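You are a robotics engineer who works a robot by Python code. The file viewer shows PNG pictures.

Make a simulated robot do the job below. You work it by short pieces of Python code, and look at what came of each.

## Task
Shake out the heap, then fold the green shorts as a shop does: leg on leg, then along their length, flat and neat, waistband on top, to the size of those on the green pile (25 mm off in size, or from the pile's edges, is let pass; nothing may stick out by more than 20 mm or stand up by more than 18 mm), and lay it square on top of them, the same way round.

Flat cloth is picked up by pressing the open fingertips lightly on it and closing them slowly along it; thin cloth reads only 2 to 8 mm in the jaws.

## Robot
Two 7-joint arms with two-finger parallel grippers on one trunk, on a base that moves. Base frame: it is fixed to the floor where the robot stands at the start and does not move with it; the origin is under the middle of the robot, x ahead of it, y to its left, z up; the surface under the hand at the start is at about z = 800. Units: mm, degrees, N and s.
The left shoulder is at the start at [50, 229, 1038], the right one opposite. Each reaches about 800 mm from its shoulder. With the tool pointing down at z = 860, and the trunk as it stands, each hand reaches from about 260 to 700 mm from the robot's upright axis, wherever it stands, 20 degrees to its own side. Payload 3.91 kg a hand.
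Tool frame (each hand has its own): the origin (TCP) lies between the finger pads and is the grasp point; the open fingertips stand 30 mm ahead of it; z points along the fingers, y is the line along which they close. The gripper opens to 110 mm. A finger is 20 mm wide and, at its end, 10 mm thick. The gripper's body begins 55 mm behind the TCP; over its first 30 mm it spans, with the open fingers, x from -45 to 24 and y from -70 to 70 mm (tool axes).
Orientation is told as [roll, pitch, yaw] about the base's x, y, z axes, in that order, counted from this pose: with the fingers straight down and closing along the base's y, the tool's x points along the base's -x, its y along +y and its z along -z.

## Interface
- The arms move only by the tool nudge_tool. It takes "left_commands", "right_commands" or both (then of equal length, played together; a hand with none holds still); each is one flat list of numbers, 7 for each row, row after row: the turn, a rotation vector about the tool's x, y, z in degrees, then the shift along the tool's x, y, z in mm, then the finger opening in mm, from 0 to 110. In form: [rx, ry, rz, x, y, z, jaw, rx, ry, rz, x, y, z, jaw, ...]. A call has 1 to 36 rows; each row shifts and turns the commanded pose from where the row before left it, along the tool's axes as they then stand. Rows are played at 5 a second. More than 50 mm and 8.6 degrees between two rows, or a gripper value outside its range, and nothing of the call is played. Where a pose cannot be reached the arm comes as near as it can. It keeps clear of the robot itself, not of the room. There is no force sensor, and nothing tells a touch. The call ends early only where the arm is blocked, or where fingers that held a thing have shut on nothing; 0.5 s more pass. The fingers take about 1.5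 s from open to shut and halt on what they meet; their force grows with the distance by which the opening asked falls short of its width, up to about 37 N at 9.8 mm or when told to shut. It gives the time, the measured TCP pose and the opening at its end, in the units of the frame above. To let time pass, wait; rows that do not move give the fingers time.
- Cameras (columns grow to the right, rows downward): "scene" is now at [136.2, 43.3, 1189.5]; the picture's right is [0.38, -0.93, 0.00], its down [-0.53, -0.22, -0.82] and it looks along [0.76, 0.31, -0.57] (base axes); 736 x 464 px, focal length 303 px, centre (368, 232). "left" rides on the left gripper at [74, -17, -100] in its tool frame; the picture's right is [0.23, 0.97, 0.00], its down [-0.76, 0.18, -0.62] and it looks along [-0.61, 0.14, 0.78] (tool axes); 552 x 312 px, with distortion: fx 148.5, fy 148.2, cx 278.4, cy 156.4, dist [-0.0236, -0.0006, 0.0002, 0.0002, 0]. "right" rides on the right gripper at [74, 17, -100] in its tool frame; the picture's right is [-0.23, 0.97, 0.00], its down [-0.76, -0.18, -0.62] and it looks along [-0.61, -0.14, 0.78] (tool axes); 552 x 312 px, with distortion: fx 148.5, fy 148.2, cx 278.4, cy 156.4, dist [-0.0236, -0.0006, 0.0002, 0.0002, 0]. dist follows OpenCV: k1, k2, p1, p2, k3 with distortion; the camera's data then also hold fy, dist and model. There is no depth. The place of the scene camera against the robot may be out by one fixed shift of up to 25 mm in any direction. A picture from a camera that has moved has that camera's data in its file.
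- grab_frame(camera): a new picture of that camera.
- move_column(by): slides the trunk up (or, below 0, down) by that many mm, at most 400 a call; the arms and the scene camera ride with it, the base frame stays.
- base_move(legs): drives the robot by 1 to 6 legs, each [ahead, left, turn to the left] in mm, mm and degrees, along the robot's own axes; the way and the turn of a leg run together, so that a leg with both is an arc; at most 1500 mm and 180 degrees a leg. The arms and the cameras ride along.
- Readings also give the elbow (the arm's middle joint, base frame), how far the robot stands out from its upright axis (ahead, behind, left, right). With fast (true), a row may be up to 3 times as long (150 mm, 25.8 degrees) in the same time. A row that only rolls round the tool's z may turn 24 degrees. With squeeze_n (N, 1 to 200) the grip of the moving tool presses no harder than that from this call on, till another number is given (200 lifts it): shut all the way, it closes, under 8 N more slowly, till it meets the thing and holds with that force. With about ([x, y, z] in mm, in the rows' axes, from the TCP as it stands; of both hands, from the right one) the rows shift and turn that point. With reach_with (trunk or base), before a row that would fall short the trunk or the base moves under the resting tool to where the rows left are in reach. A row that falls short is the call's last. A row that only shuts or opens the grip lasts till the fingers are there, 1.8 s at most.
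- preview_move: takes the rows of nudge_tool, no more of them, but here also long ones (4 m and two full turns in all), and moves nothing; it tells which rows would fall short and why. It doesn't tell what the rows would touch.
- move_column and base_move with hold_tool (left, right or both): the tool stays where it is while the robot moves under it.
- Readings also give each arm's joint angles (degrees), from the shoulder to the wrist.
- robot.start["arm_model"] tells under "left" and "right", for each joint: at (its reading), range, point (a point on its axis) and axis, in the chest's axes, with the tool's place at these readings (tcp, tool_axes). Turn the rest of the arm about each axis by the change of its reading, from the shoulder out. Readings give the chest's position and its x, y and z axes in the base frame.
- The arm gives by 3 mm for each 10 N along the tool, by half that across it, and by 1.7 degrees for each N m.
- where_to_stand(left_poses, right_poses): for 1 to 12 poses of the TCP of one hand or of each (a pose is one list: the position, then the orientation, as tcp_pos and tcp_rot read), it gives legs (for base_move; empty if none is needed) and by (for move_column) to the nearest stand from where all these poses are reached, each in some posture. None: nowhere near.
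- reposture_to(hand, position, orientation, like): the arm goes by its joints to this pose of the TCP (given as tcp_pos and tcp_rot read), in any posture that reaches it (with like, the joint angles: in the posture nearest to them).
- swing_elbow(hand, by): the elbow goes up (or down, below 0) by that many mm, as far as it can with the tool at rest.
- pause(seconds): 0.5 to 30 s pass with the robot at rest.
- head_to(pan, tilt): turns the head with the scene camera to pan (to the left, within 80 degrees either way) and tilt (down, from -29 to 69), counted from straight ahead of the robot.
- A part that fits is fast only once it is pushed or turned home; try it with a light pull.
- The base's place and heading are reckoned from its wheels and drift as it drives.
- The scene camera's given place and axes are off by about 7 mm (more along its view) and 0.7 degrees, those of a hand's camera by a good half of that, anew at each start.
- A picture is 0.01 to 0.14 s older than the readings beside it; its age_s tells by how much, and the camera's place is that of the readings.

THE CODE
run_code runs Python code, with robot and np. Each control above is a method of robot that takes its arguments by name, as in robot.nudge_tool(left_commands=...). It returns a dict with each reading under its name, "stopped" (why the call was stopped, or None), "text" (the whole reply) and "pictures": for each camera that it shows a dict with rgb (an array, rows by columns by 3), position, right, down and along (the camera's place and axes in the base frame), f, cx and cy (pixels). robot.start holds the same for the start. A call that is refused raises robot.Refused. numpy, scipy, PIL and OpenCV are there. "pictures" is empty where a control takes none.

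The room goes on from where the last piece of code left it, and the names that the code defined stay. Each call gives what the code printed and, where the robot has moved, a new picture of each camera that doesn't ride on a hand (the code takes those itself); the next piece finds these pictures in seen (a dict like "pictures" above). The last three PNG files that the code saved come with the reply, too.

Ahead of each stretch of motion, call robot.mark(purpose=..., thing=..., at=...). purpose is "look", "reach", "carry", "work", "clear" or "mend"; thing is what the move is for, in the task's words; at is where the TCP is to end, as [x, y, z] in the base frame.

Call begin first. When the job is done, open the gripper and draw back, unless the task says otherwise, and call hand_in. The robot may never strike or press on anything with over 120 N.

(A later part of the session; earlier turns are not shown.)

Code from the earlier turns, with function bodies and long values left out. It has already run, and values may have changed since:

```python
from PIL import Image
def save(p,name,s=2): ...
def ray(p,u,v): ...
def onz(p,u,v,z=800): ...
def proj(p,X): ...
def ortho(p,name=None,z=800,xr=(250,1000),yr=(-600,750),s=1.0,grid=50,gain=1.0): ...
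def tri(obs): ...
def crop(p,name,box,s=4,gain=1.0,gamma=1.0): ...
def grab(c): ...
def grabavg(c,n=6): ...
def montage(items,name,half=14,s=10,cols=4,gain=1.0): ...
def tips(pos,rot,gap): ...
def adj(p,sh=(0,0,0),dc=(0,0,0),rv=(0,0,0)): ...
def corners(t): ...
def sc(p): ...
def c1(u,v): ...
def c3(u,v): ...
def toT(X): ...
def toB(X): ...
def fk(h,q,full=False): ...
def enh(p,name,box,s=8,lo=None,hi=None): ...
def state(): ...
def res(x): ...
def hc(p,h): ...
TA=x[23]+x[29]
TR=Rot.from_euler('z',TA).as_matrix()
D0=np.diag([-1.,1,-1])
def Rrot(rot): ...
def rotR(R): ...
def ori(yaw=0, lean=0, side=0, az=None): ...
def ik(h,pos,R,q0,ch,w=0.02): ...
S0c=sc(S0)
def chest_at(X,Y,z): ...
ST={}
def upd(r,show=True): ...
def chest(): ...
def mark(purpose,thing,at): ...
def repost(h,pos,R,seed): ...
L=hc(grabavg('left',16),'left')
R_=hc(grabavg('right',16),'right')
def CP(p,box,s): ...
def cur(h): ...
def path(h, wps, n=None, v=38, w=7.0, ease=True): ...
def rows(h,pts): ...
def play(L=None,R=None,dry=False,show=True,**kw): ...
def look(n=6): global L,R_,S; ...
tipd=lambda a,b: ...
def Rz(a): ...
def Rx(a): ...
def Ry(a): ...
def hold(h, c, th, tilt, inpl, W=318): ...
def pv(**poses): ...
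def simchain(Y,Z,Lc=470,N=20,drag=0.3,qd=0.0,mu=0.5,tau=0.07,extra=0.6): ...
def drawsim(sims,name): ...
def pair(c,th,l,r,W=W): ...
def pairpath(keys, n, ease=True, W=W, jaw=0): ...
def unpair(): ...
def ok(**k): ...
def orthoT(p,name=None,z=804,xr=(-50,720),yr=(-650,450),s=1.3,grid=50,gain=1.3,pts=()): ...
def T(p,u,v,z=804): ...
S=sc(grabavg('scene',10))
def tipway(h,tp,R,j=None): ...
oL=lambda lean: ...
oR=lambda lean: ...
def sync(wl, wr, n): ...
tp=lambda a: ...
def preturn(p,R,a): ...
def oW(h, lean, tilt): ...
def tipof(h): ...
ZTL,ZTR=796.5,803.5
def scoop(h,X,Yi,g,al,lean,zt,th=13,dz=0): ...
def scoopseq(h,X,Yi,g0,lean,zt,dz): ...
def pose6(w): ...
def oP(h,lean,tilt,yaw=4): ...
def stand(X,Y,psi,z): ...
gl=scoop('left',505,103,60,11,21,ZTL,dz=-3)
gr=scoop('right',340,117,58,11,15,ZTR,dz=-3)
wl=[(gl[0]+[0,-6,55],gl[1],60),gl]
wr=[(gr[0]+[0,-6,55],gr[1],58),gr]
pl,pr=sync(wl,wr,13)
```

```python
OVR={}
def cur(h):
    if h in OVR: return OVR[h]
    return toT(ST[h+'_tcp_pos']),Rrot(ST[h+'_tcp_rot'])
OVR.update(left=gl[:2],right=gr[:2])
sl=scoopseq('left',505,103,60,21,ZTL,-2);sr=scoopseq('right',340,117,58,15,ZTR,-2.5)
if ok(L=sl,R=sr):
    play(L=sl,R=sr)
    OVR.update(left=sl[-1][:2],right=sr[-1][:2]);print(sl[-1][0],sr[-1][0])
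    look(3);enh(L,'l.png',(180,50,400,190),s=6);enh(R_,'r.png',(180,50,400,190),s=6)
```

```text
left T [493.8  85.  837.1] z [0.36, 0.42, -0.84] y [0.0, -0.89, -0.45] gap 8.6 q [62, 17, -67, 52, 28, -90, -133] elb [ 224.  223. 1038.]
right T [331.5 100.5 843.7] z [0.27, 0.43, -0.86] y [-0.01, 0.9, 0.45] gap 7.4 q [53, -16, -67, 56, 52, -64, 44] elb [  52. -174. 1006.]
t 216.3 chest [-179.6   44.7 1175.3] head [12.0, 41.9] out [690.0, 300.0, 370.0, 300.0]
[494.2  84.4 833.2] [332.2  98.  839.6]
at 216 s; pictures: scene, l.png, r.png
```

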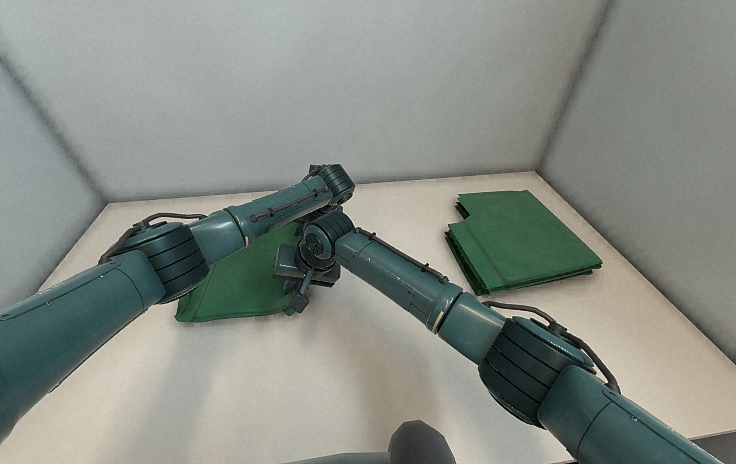

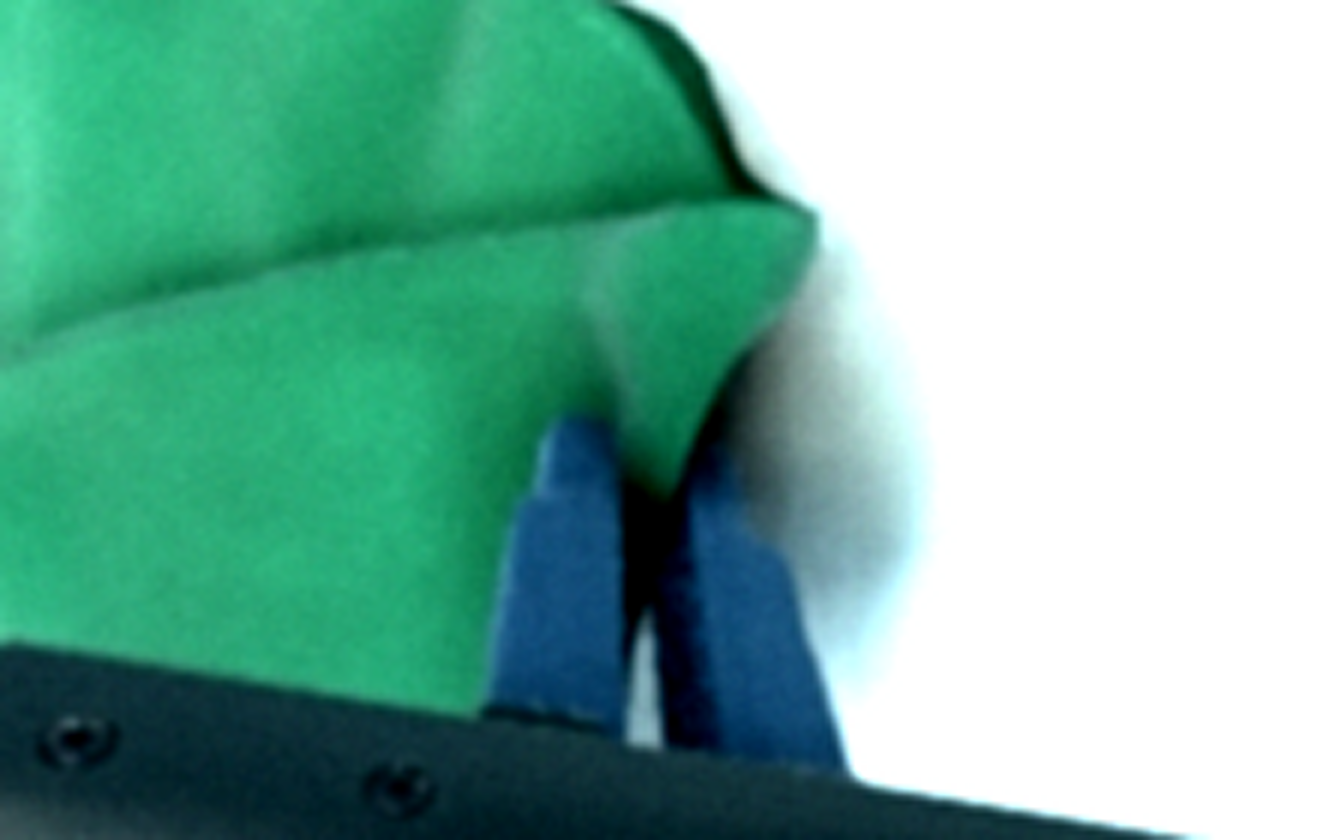

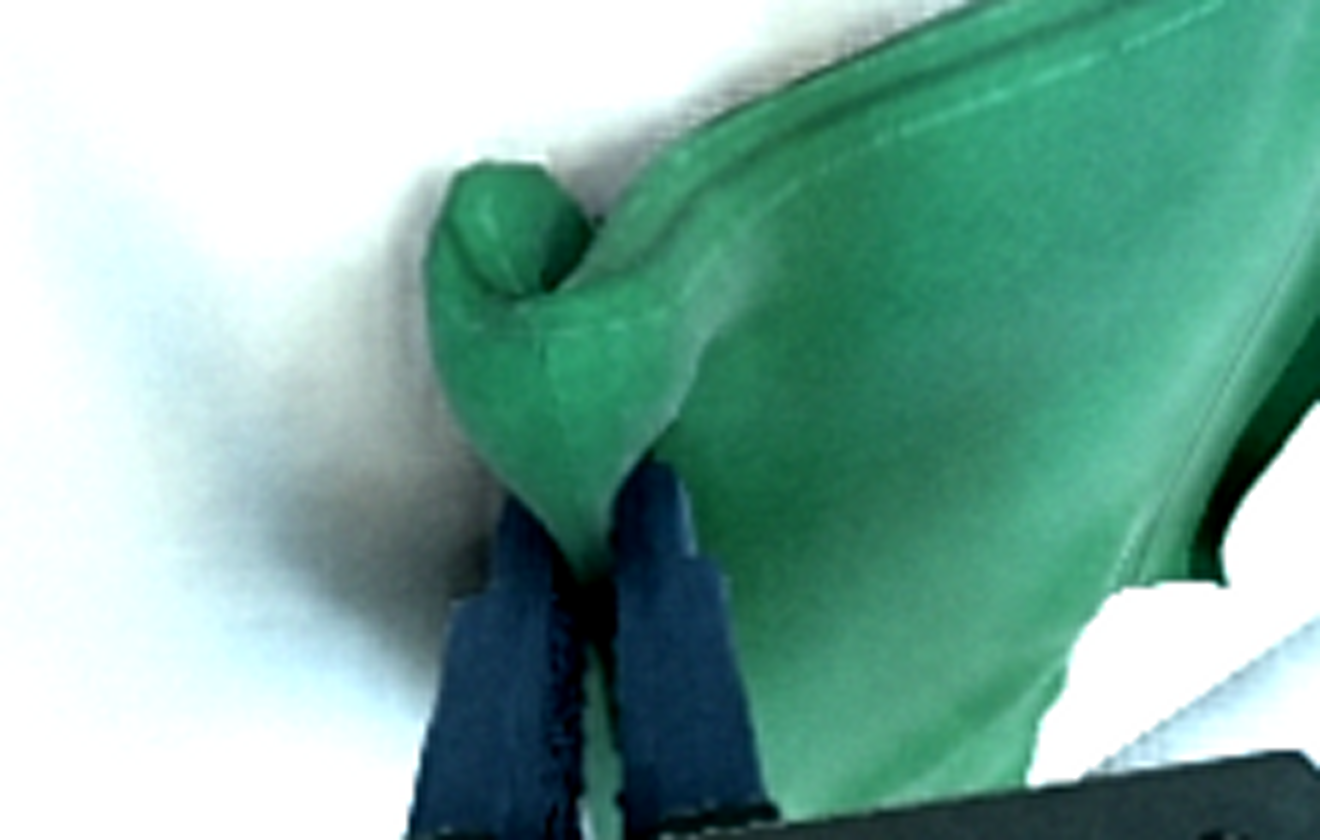

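```python
def base_now():
    x_,y_,h_=ST['robot x, y, heading'];return toT([x_,y_,0]),h_-np.degrees(TA)
print(base_now())
def fromB(w,B):
    c,ps=base_now();a=ps-B[2];cb=np.array([B[0],B[1],0])
    return (Rz(a)@(w[0]-cb)+c,Rz(a)@w[1],w[2])
def lay(y,z,tl,tr,f,X0=509,yaw=4):
    # left tip at packet-line position y, true height z; f: 0 hanging, 1 lying
    u=Rz(yaw)@[0,1,0];v=Rz(yaw)@[1,0,0]
    a=np.array([X0,-495,0])+u*(y+495);a[2]=z
    b=a-166*v+u*15*f;b[2]=z-15*(1-f)
    return tipway('left',a+[0,0,-4],oP('left',21,tl,yaw),0),tipway('right',b+[0,0,2.5],oP('right',15,tr,yaw),0)
for B,tr0,tle,tre in(((-178,-200,-38),42,-5,0),((-178,-215,-35),38,-8,0),((-172,-200,-38),42,0,5)):
    keys=[lay(-248,1100,15,tr0,0),lay(-275,1062,15,tr0-4,0),lay(-350,995,10,27,0),lay(-425,928,3,14,0.3),lay(-480,882,tle,tre+3,0.8),lay(-497,868,tle,tre,1)]
    w0=[tipway('left',[505,105,900],oW('left',21,20),0),tipway('left',[503,115,1010],oW('left',21,15),0)]
    w1=[tipway('right',[339,108,893],oW('right',15,26),0),tipway('right',[337,110,1002],oW('right',15,30),0)]
    wl=w0+[fromB(k[0],B) for k in keys];wr=w1+[fromB(k[1],B) for k in keys]
    pl,pr=sync(wl,wr,34)
    print(B,ok(L=pl,R=pr),wl[2][0],wr[2][0])
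```

```text
(array([-180.3,   46.9,    0. ]), np.float64(-19.84273779354386))
(-178, -200, -38) True [ 464.1  198.7 1123.1] [ 317.7  125.9 1109. ]
(-178, -215, -35) True [ 467.2  179.2 1123.1] [ 316.7  115.7 1110.3]
left hand would fall short: row 32, 33 (row 32: joint 4 at its end (1 is at the shoulder); short by 5.0 mm and 0.0 degrees; no clear posture reaches the last pose from here; it does with the base 100.0 mm ahead and 0.0 to the left; it does with the tool turned by [-8.0, -28.0, -8.0] degrees about the base axes; with reach_with the robot looks for a place from which the rows are in reach)
(-172, -200, -38) False [ 458.4  196.8 1123.1] [ 312.   124.1 1109. ]
at 216 s; pictures: scene
```

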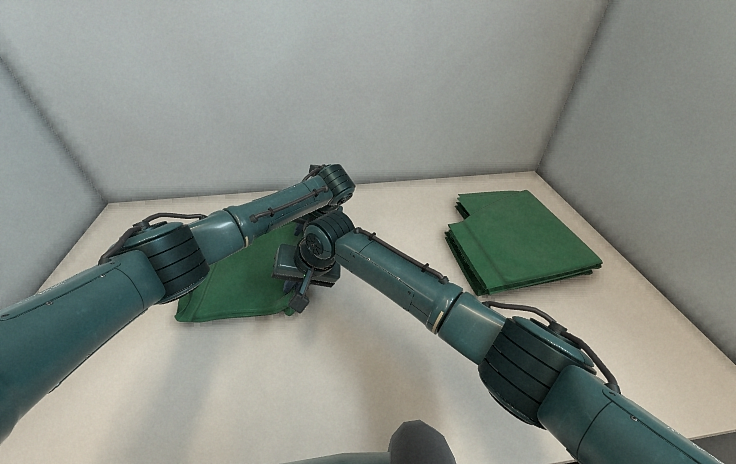

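```python
B=(-176,-205,-38)
k=lay(-248,1100,15,42,0)
wl=[tipway('left',[505,108,860],oW('left',21,23),0),tipway('left',[504,130,970],oW('left',21,18),0),fromB(k[0],B)]
wr=[tipway('right',[339,118,860],oW('right',15,26),0),tipway('right',[338,128,962],oW('right',15,32),0),fromB(k[1],B)]
pl,pr=sync(wl,wr,20)
if ok(L=pl,R=pr):
    mark('carry','folded green shorts',wl[-1][0])
    play(L=pl,R=pr);OVR.clear()
    look(2);save(S,'s.png',2);save(L,'l.png',2);save(R_,'r.png',2)
```

```text
left T [ 461.   202.8 1123.4] z [0.24, 0.36, -0.9] y [0.37, -0.89, -0.26] gap 8.2 q [97, 44, -78, 79, 65, -115, -115] elb [ 234.  356. 1205.]
right T [ 314.1  131.1 1109.1] z [-0.0, 0.7, -0.72] y [-0.28, 0.69, 0.67] gap 7.0 q [78, -19, -52, 55, 85, -84, 31] elb [  98. -173. 1127.]
t 221.0 chest [-178.2   44.9 1173.4] head [12.0, 41.9] out [600.0, 300.0, 500.0, 300.0]
at 222 s; pictures: scene, s.png, l.png, r.png
```

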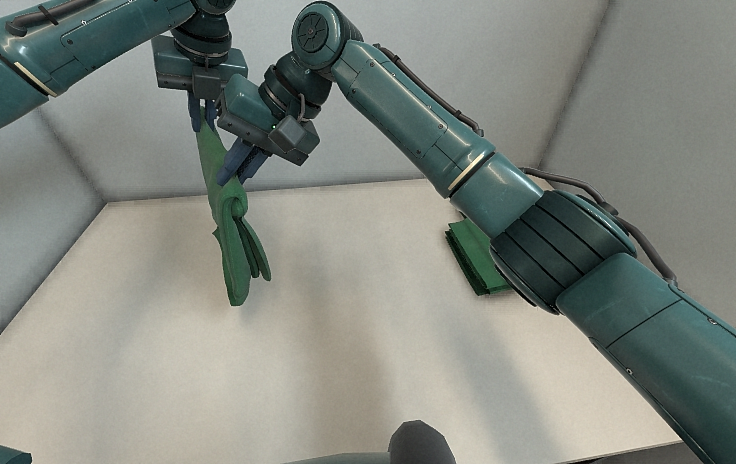

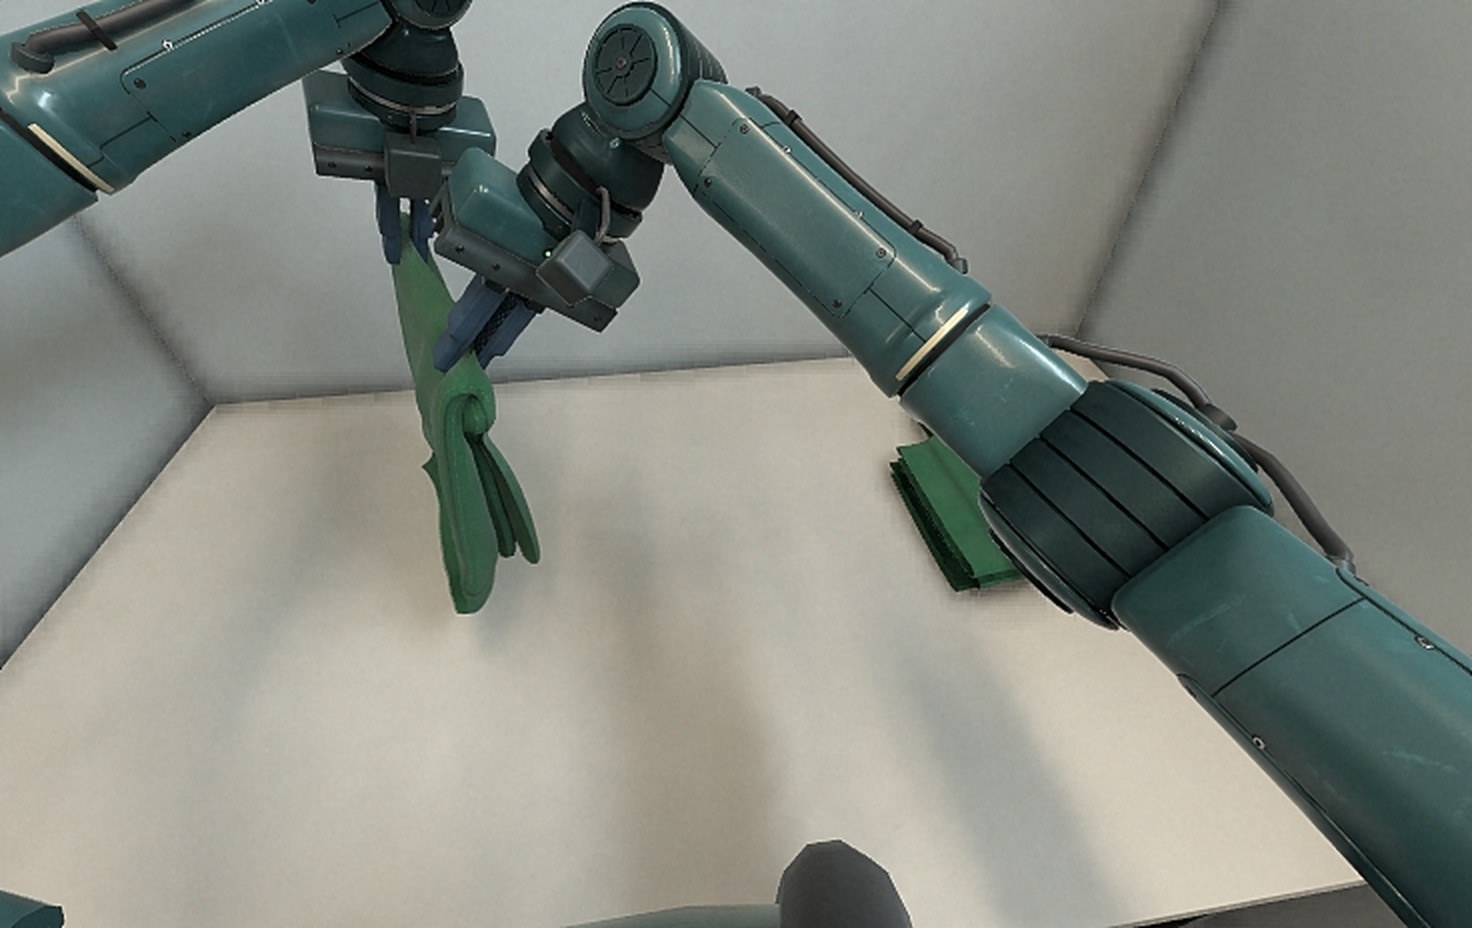

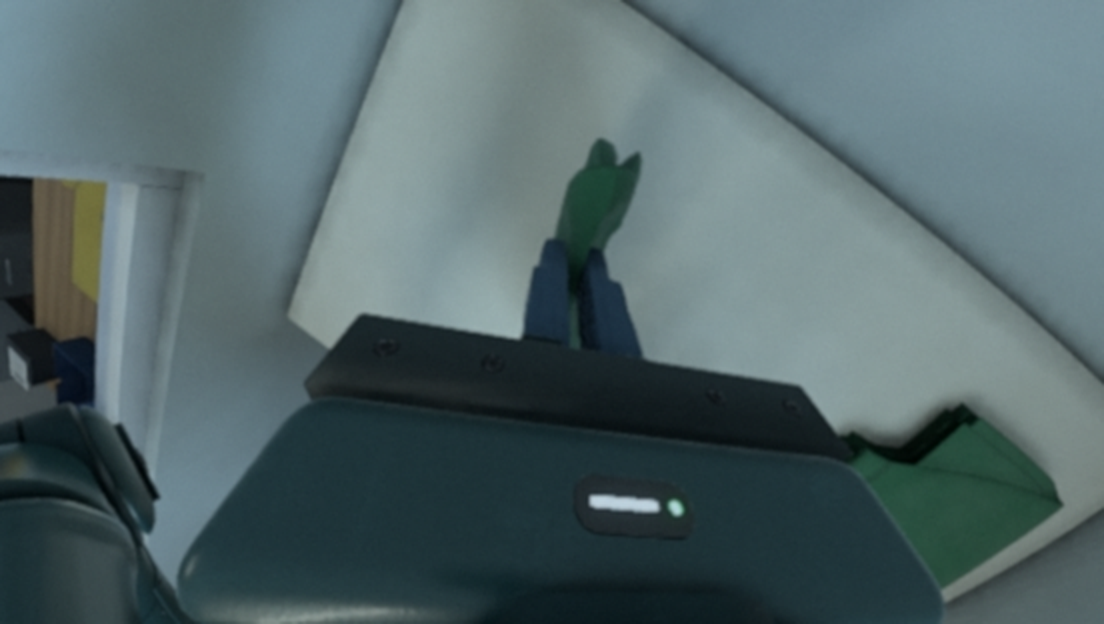

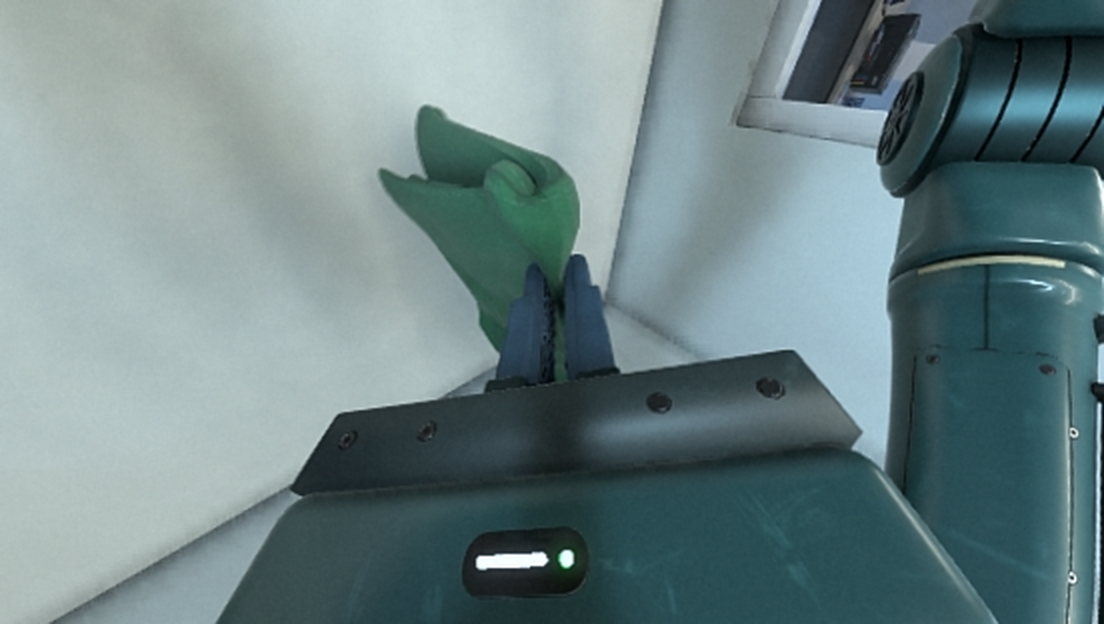

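```python
for i in range(4): grab('scene')
look(2)
enh(S,'c1.png',(190,160,300,320),s=6);enh(R_,'c2.png',(175,40,305,190),s=6)
print(tipof('left'),tipof('right'))
for B_,y0,tr0 in(((-176,-205,-38),-222,48),((-176,-205,-38),-222,55),((-174,-195,-38),-215,50)):
    keys=[lay(y0-10,1060,15,tr0-2,0),lay(y0,1010,15,tr0,0),lay(y0-15,985,15,tr0-2,0),lay(-300,978,12,36,0),lay(-400,918,5,18,0.4),lay(-475,877,-3,4,0.8),lay(-497,868,-5,0,1)]
    pl,pr=sync([fromB(k[0],B_) for k in keys],[fromB(k[1],B_) for k in keys],30)
    print(B_,y0,tr0,ok(L=pl,R=pr))
```

```text
[ 468.2  213.6 1096.3] [ 314.   151.9 1087.5]
(-176, -205, -38) -222 48 True
(-176, -205, -38) -222 55 True
left hand would fall short: row 29 (row 29: the arm is stretched; short by 6.0 mm and 1.0 degrees; no clear posture reaches the last pose from here; it does with the base 100.0 mm ahead and 0.0 to the left; it does with the tool turned by [-8.0, -28.0, -6.0] degrees about the base axes; with reach_with the robot looks for a place from which the rows are in reach)
(-174, -195, -38) -215 50 False
at 223 s; pictures: scene, c1.png, c2.png
```

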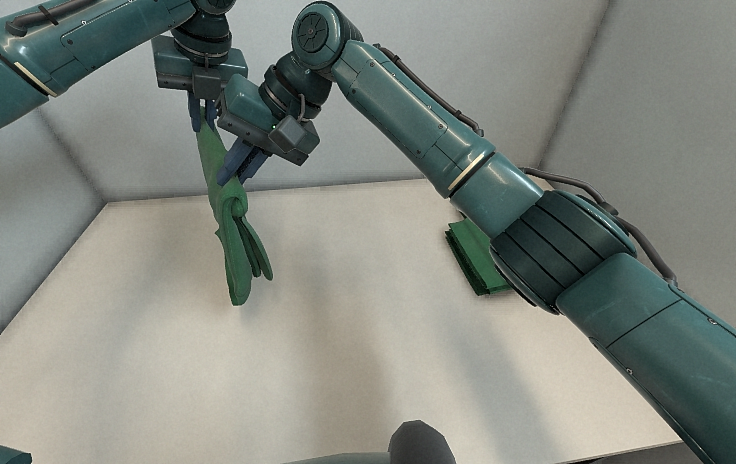

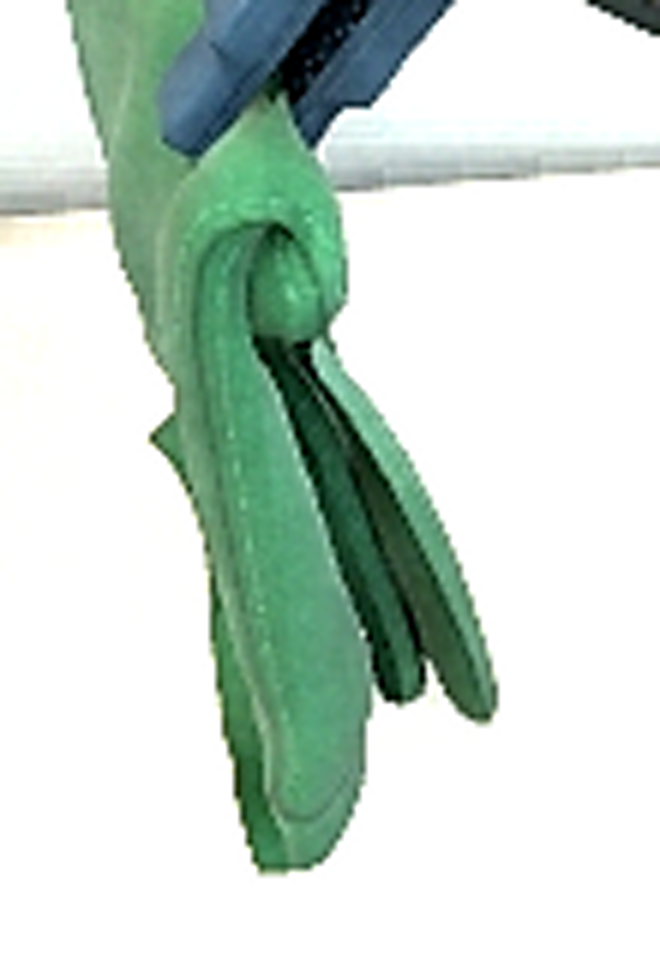

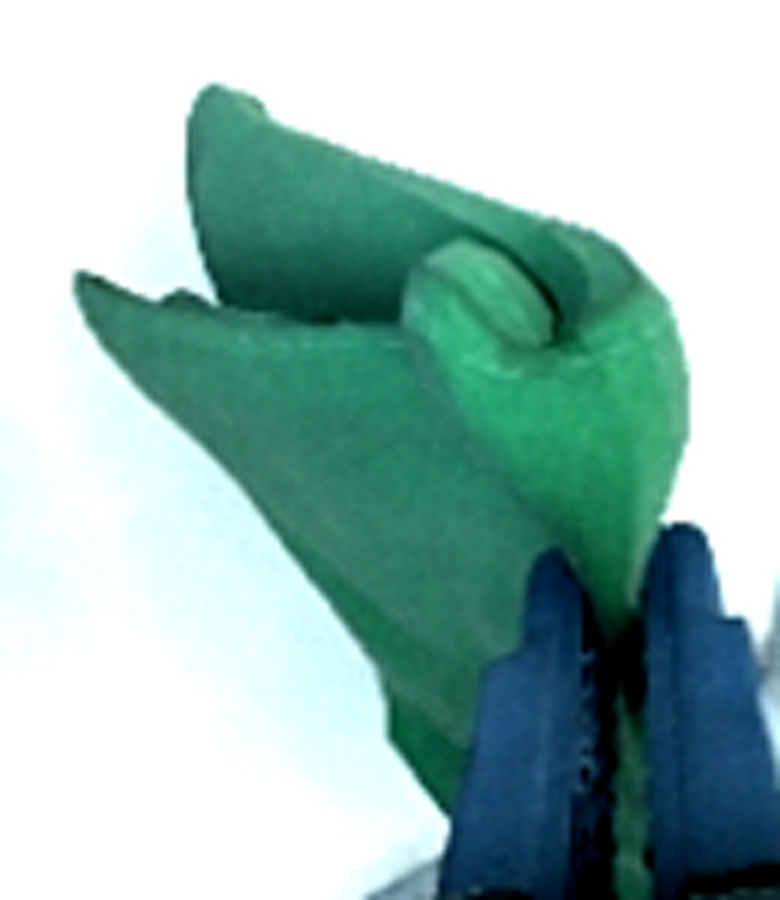

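```python
print(base_now())
print({k:v for k,v in ST.items() if k not in('pictures',)})
```

```text
(array([-180.4,   46.9,    0. ]), np.float64(-19.84273779354386))
{'stopped': None, 'time_s': 221.0, 'left_tcp_pos': [827.5, 246.8, 1123.4], 'left_tcp_rot': [-16.0, 20.2, -158.8], 'left_finger_gap': 8.2, 'left_joint angles': [96.7, 44.5, -77.9, 78.7, 65.2, -114.6, -115.4], 'left_elbow': [588.9, 381.0, 1204.9], 'right_tcp_pos': [686.9, 163.4, 1109.1], 'right_tcp_rot': [42.9, -11.1, 16.6], 'right_finger_gap': 7.0, 'right_joint angles': [78.3, -19.3, -51.5, 54.8, 84.9, -83.8, 31.1], 'right_elbow': [496.1, -156.9, 1127.1], 'trunk travel left (down, up)': [-395.0, 108.0], 'robot x, y, heading': [200.9, 39.5, -15.2], 'stands out': [600.0, 300.0, 500.0, 300.0], 'chest position': [203.2, 37.7, 1173.4], 'chest axes': [[0.9654, -0.2608, -0.0002], [0.2608, 0.9654, -0.0002], [0.0002, 0.0001, 1.0]], 'head pan, tilt': [12.0, 41.9], "left joints allow a turn about the tool's z of": [60.0, -280.0], "right joints allow a turn about the tool's z of": [140.0, -200.0], 'right hand out of reach, approached as far as the arm can': 'row 15 (row 15: the arm is stretched; short by 3.0 mm and 1.0 degrees)'}
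at 223 s; pictures: none, as the robot has not moved
```

```python
look()
save(S,'s.png',2); save(L,'l.png',2); save(R_,'r.png',2)
c,ps=base_now();B=(-176,-205,-38)
d=np.array([B[0],B[1],0])-c; mid=(ps+B[2])/2
print(Rz(-mid)@d, Rz(-ps)@d, B[2]-ps)
```

```text
[ 125.6 -218.4    0. ] [  89.6 -235.5    0. ] -18.15726220645614
at 223 s; pictures: s.png, l.png, r.png
```

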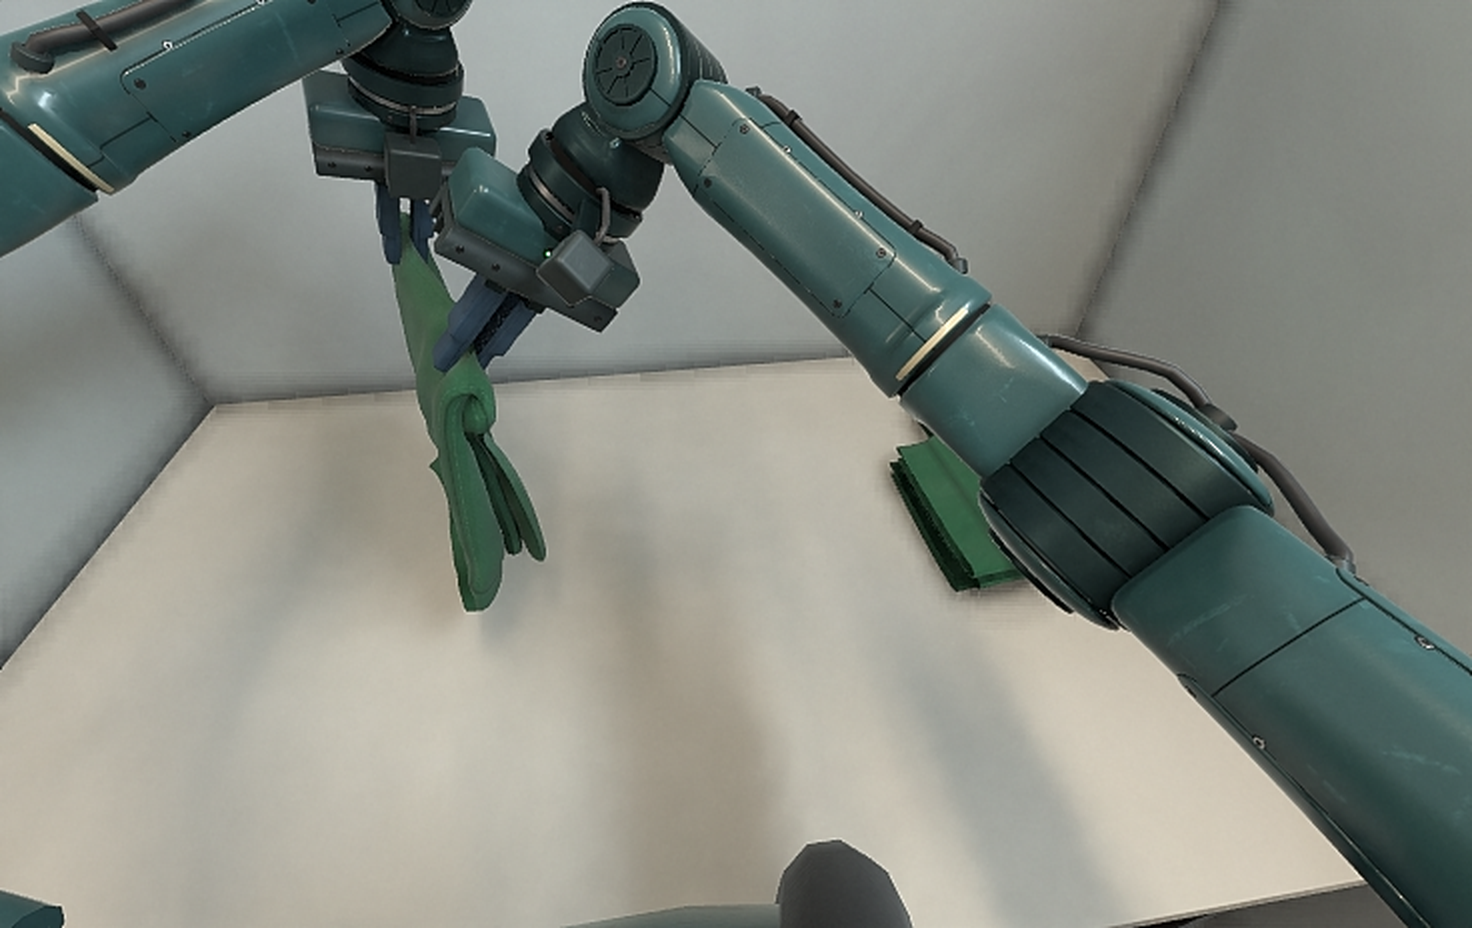

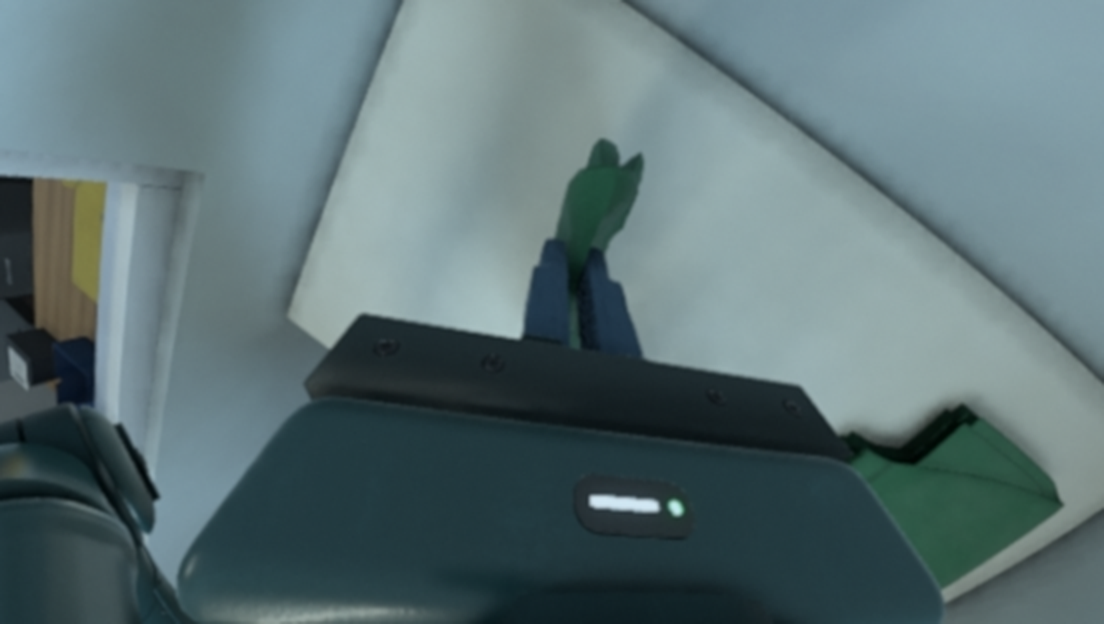

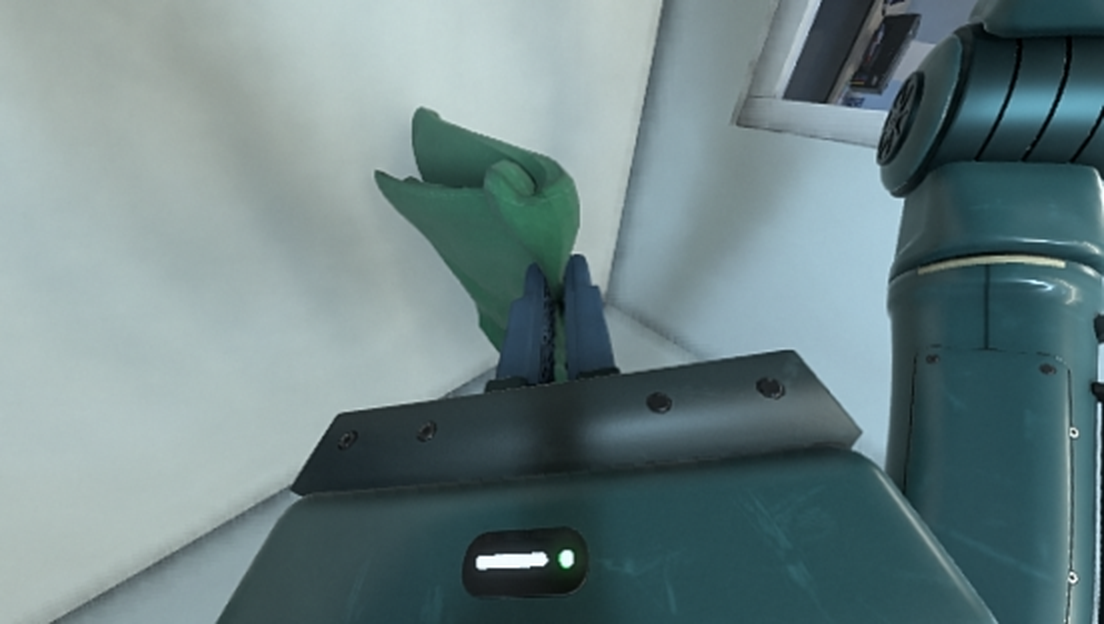

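```python
wl,wr=lay(-248,1100,15,42,0)
mark('carry','folded green shorts',wl[0])
r=upd(robot.base_move(legs=[[125.6,-218.4,-18.2]]))
print(r['text'][:400]);print(base_now())
print(wl[0],wr[0])
look()
save(S,'s.png',2); save(L,'l.png',2); save(R_,'r.png',2)
```

```text
STOPPED stopped in leg 1: the robot was blocked (the scanner: something stands in the base's way); the commanded pose is now the measured one
left T [ 487.5   -0.7 1123.5] z [0.29, 0.32, -0.9] y [0.24, -0.94, -0.26] gap 8.2 q [97, 44, -78, 79, 65, -115, -115] elb [ 284.  184. 1205.]
right T [ 332.4  -51.  1108.8] z [0.09, 0.69, -0.72] y [-0.18, 0.72, 0.67] gap 7.0 q [78, -19, -52, 55, 85, -84, 31] elb [  76. -322. 1127.]
t 228.5 chest [-167.1  -66.4 1173.3] head [12.0, 41.9] out [600.0, 300.0, 500.0, 300.0]
time_s: 228.5
left_tcp_pos: [870.4, 46.1, 1123.5]
left_tcp_rot: [-16.0, 20.3, -166.8]
left_finger_gap: 8.2
left_joint angles: [96.7, 44.5, -77.9, 78.9, 65.2, -114.8, -115.2]
left_elbow: [652.9, 213.9, 1205.0]
right_tcp_pos: [719.9, -16.6, 1108.8]
right_tcp_rot: [42.9, -11.1, 8.5]
right_finger_gap: 7.0
right_joint angles: [78.3, -19.3, -51.5, 54.8, 84.9, -83.8, 31.1]
right_elbow: [485.9, -307.0, 11
(array([-167.9,  -62.1,    0. ]), np.float64(-27.742737793543863))
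[ 481.6 -256.6 1123.1] [ 319.8 -280.1 1109. ]
at 229 s; pictures: scene, s.png, l.png, r.png
```

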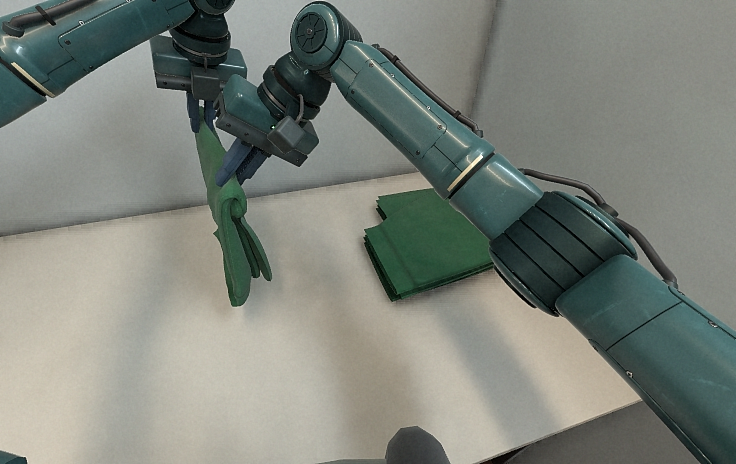

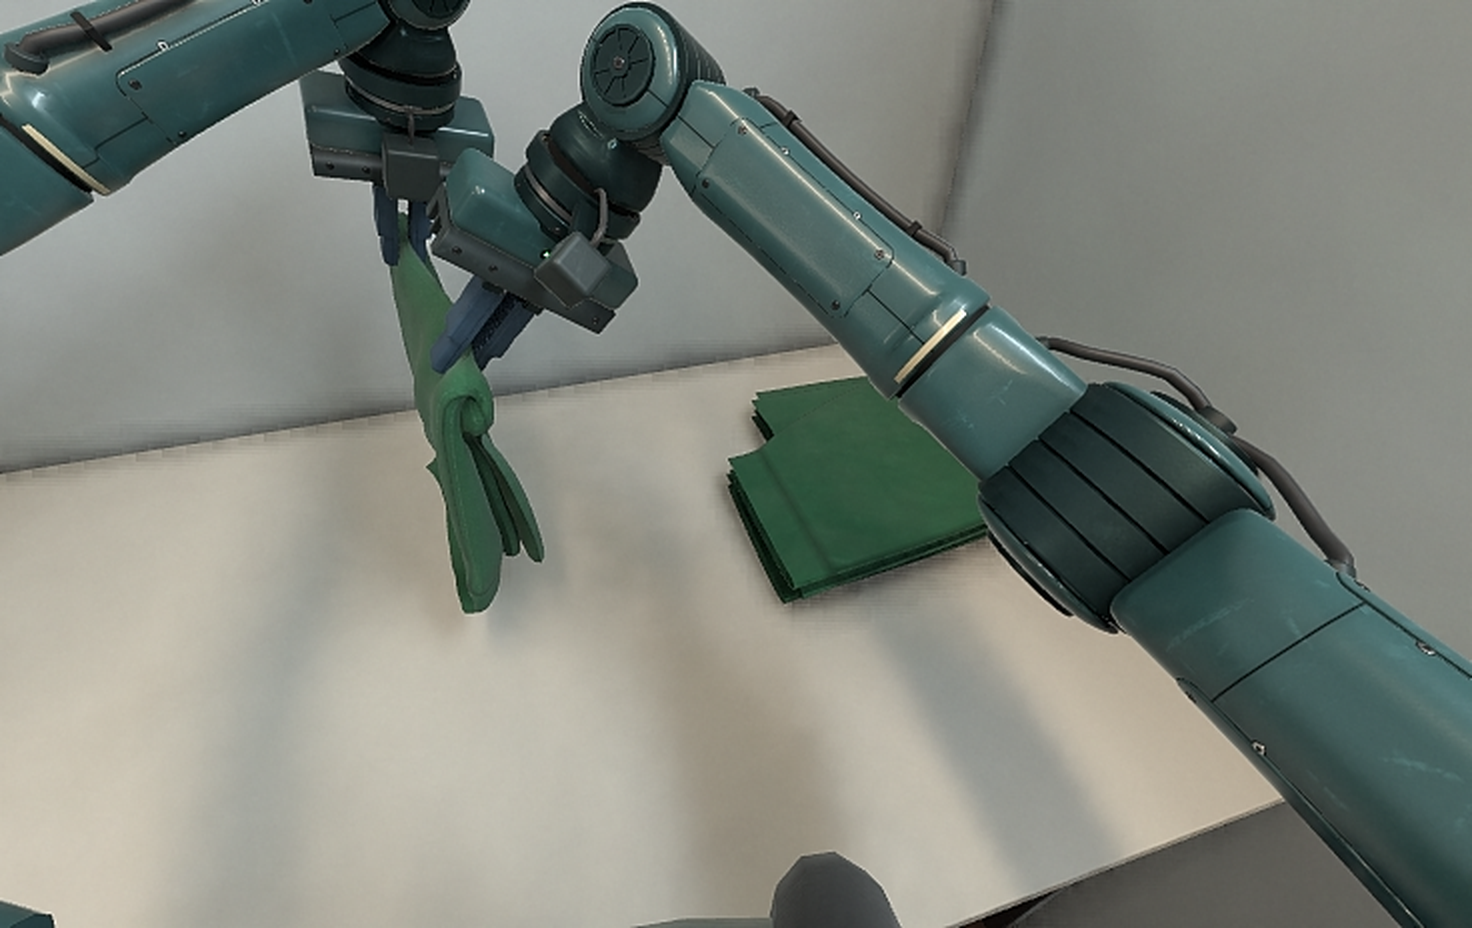

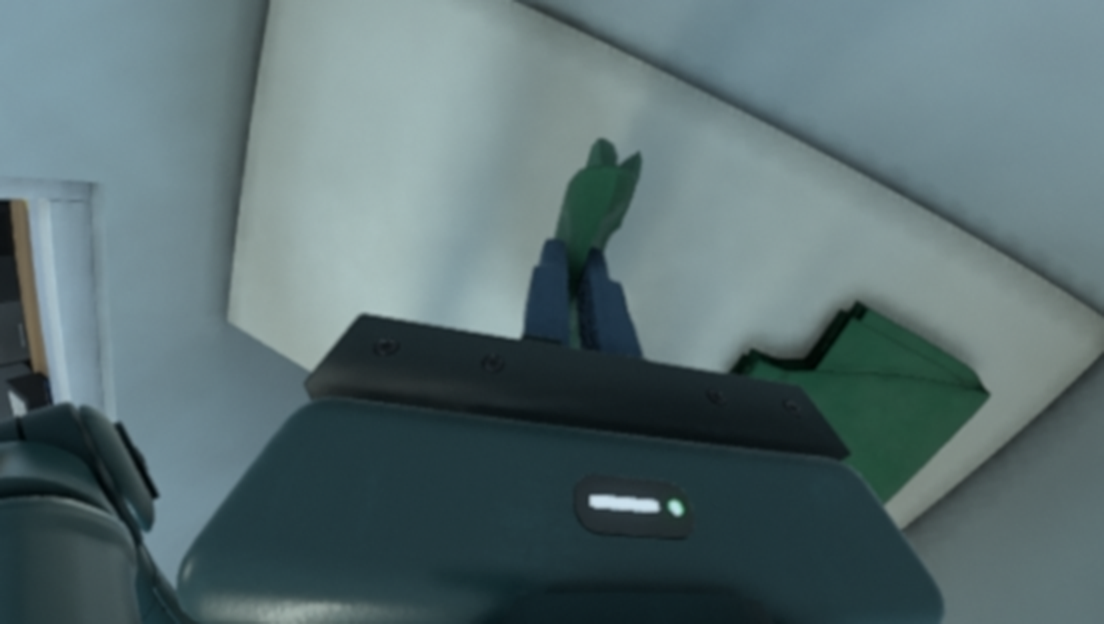

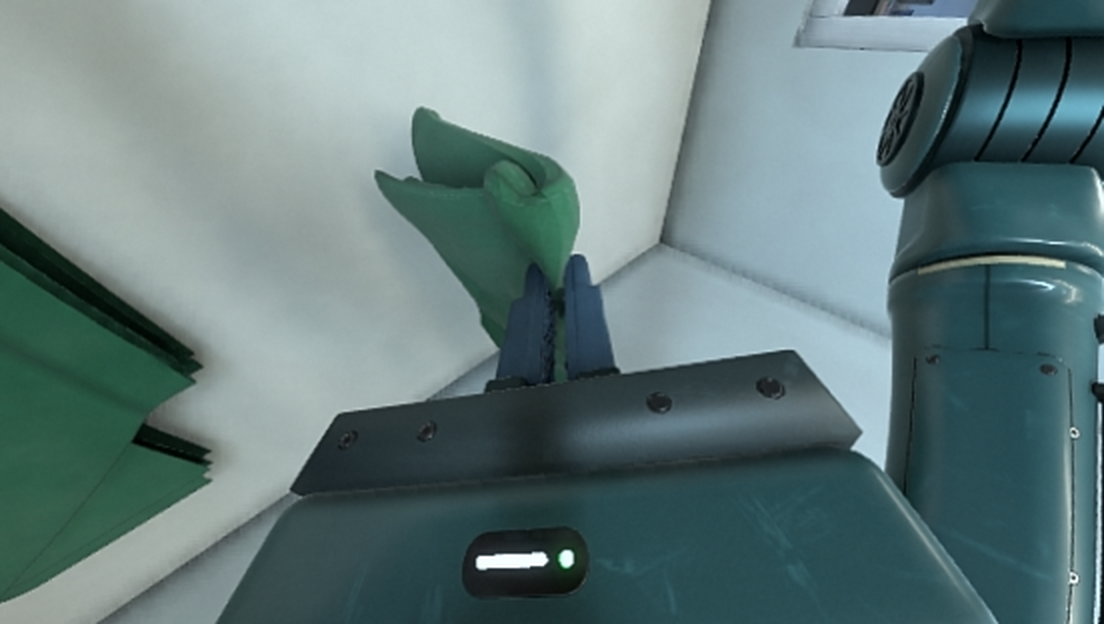

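```python
print(r['text'][-900:])
save(robot.start['pictures']['scene'],'st.png',2)
a=S['rgb'][340:464,420:736].astype(float)
Image.fromarray(np.clip(a*2.2,0,255).astype(np.uint8)).resize((316*4,124*4),Image.LANCZOS).save('u.png')
import os;print(sorted(os.listdir('.')))
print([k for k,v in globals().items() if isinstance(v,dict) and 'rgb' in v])
```

```text
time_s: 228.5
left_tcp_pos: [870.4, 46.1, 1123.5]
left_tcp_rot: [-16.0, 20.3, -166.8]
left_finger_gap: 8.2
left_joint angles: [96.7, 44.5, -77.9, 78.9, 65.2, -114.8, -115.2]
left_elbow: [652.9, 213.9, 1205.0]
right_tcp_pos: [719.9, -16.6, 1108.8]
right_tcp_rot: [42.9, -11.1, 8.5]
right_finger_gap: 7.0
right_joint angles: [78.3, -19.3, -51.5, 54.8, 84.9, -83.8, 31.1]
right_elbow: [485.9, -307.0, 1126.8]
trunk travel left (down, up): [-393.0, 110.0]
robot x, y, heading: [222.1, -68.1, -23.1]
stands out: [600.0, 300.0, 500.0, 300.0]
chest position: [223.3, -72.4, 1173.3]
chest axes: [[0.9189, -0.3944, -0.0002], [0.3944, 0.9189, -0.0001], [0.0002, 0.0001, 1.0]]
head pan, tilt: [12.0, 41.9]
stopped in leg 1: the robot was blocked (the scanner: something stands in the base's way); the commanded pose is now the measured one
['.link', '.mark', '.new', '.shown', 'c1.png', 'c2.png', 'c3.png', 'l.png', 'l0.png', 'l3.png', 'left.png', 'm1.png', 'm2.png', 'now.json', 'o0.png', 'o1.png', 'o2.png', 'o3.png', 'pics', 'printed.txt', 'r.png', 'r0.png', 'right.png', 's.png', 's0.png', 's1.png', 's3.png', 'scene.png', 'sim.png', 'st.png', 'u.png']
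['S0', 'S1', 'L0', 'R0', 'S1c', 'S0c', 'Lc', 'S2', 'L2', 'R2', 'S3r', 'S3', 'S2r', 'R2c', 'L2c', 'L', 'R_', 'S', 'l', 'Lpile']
at 229 s; pictures: st.png, u.png
```

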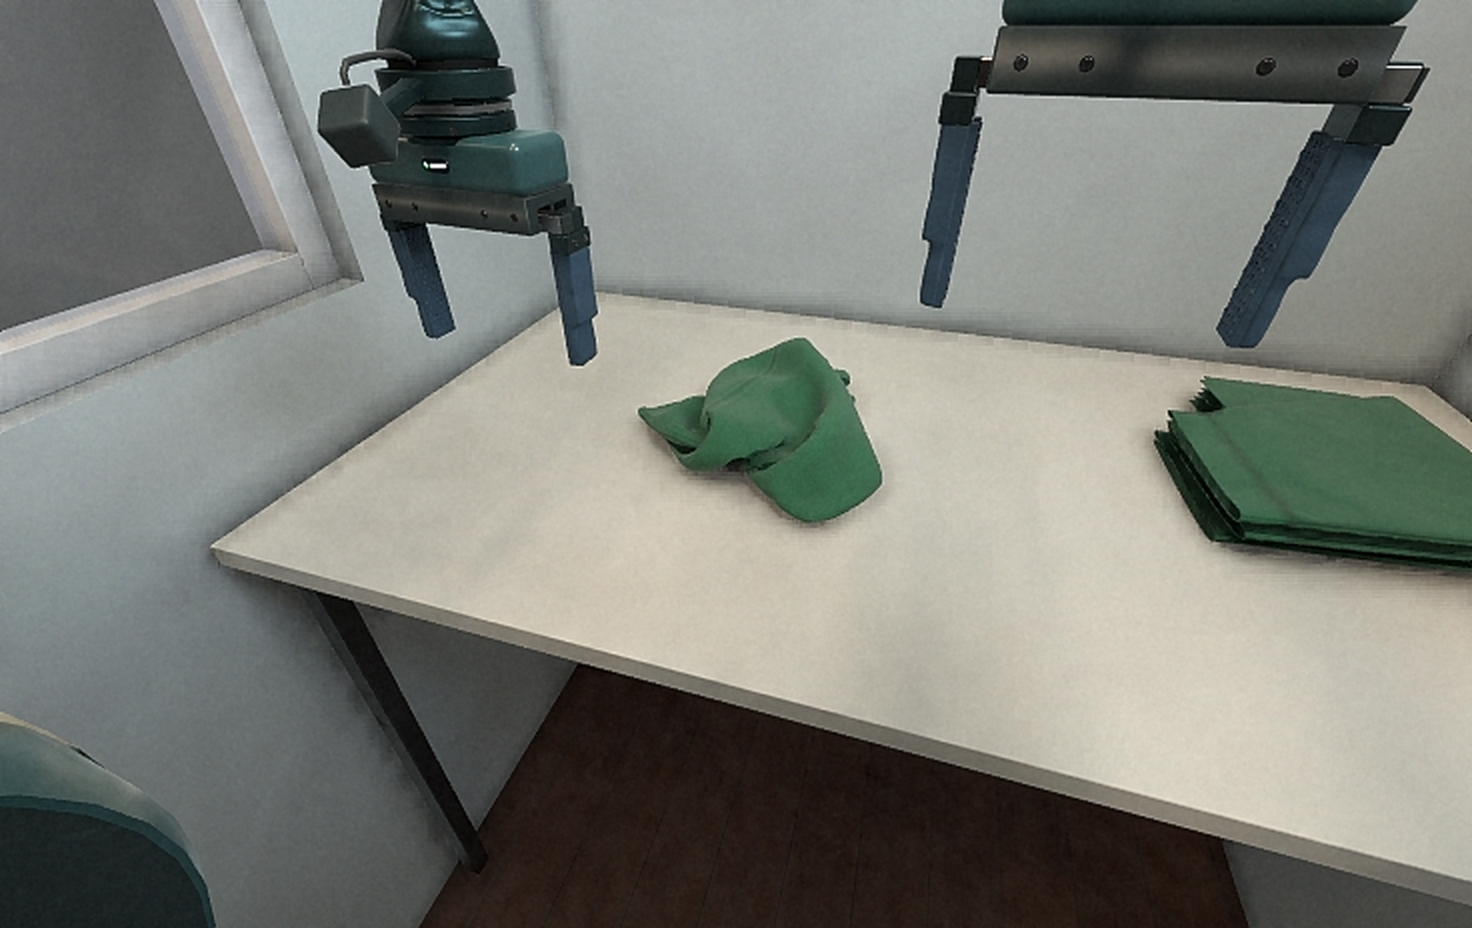

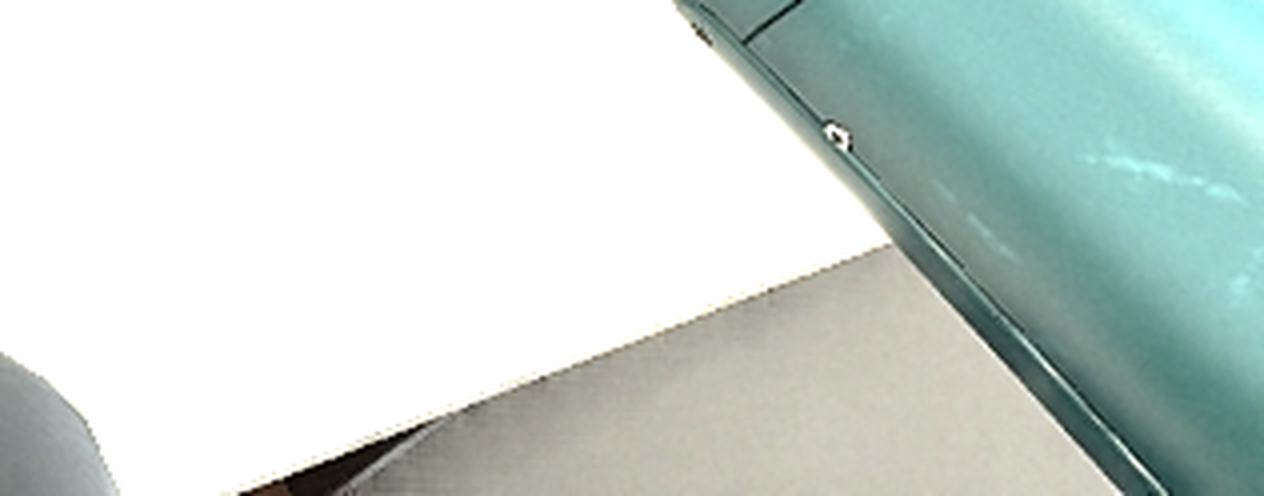

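```python
print(toT(S0c['position']),toT(S['position']))
for z in (0,200,400,600,700):
    print(z,T(S0c,612.5,420,z),T(S0c,625,464,z),'| now',T(S,532,444,z),T(S,504,463,z))
print('left wall',T(S0c,290,333,0),T(S0c,211,463,0),'leg',T(S0c,240,434,0))
print(os.listdir('pics')[:10],len(os.listdir('pics')))
for k in ['S1c','S2','S3']:
    p=globals()[k];print(k,toT(p['position']),(TR.T@np.array(p['along'])).round(2))
ims=[np.clip(globals()[k]['rgb'].astype(float)*1.5,0,255).astype(np.uint8) for k in ['S0c','S1c','S2','S3']]
Image.fromarray(np.vstack([np.hstack(ims[:2]),np.hstack(ims[2:])])).save('m1.png')
```

```text
[-254.4   45.1 1190.2] [ -47.7 -119.4 1311.8]
0 [ 475.5 -658.8    0. ] [ 335.8 -653.1    0. ] | now [  59.  -775.6    0. ] [  39.6 -644.5    0. ]
200 [ 352.8 -540.5  200. ] [ 236.6 -535.8  200. ] | now [  42.8 -675.6  200. ] [  26.3 -564.5  200. ]
400 [ 230.2 -422.2  400. ] [ 137.4 -418.5  400. ] | now [  26.5 -575.5  400. ] [  13.  -484.4  400. ]
600 [ 107.5 -304.   600. ] [  38.2 -301.1  600. ] | now [  10.2 -475.5  600. ] [  -0.3 -404.3  600. ]
700 [  46.2 -244.8  700. ] [ -11.3 -242.5  700. ] | now [   2.1 -425.5  700. ] [  -6.9 -364.3  700. ]
left wall [468.5 636.6   0. ] [-52.2 640.2   0. ] leg [ 47.5 601.6   0. ]
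['813_left.json', '753_left.json', '459_right.png', '001_scene.png', '178_left.png', '273_left.json', '438_right.json', '090_right.png', '482_scene.json', '573_right.png'] 1744
S1c [-261.9  -23.4 1174.5] [ 0.7 -0.3 -0.7]
S2 [-118.4   85.9 1353. ] [ 0.6  0.1 -0.8]
S3 [-103.6   87.1 1377.6] [ 0.7  0.1 -0.7]
at 229 s; pictures: m1.png
```

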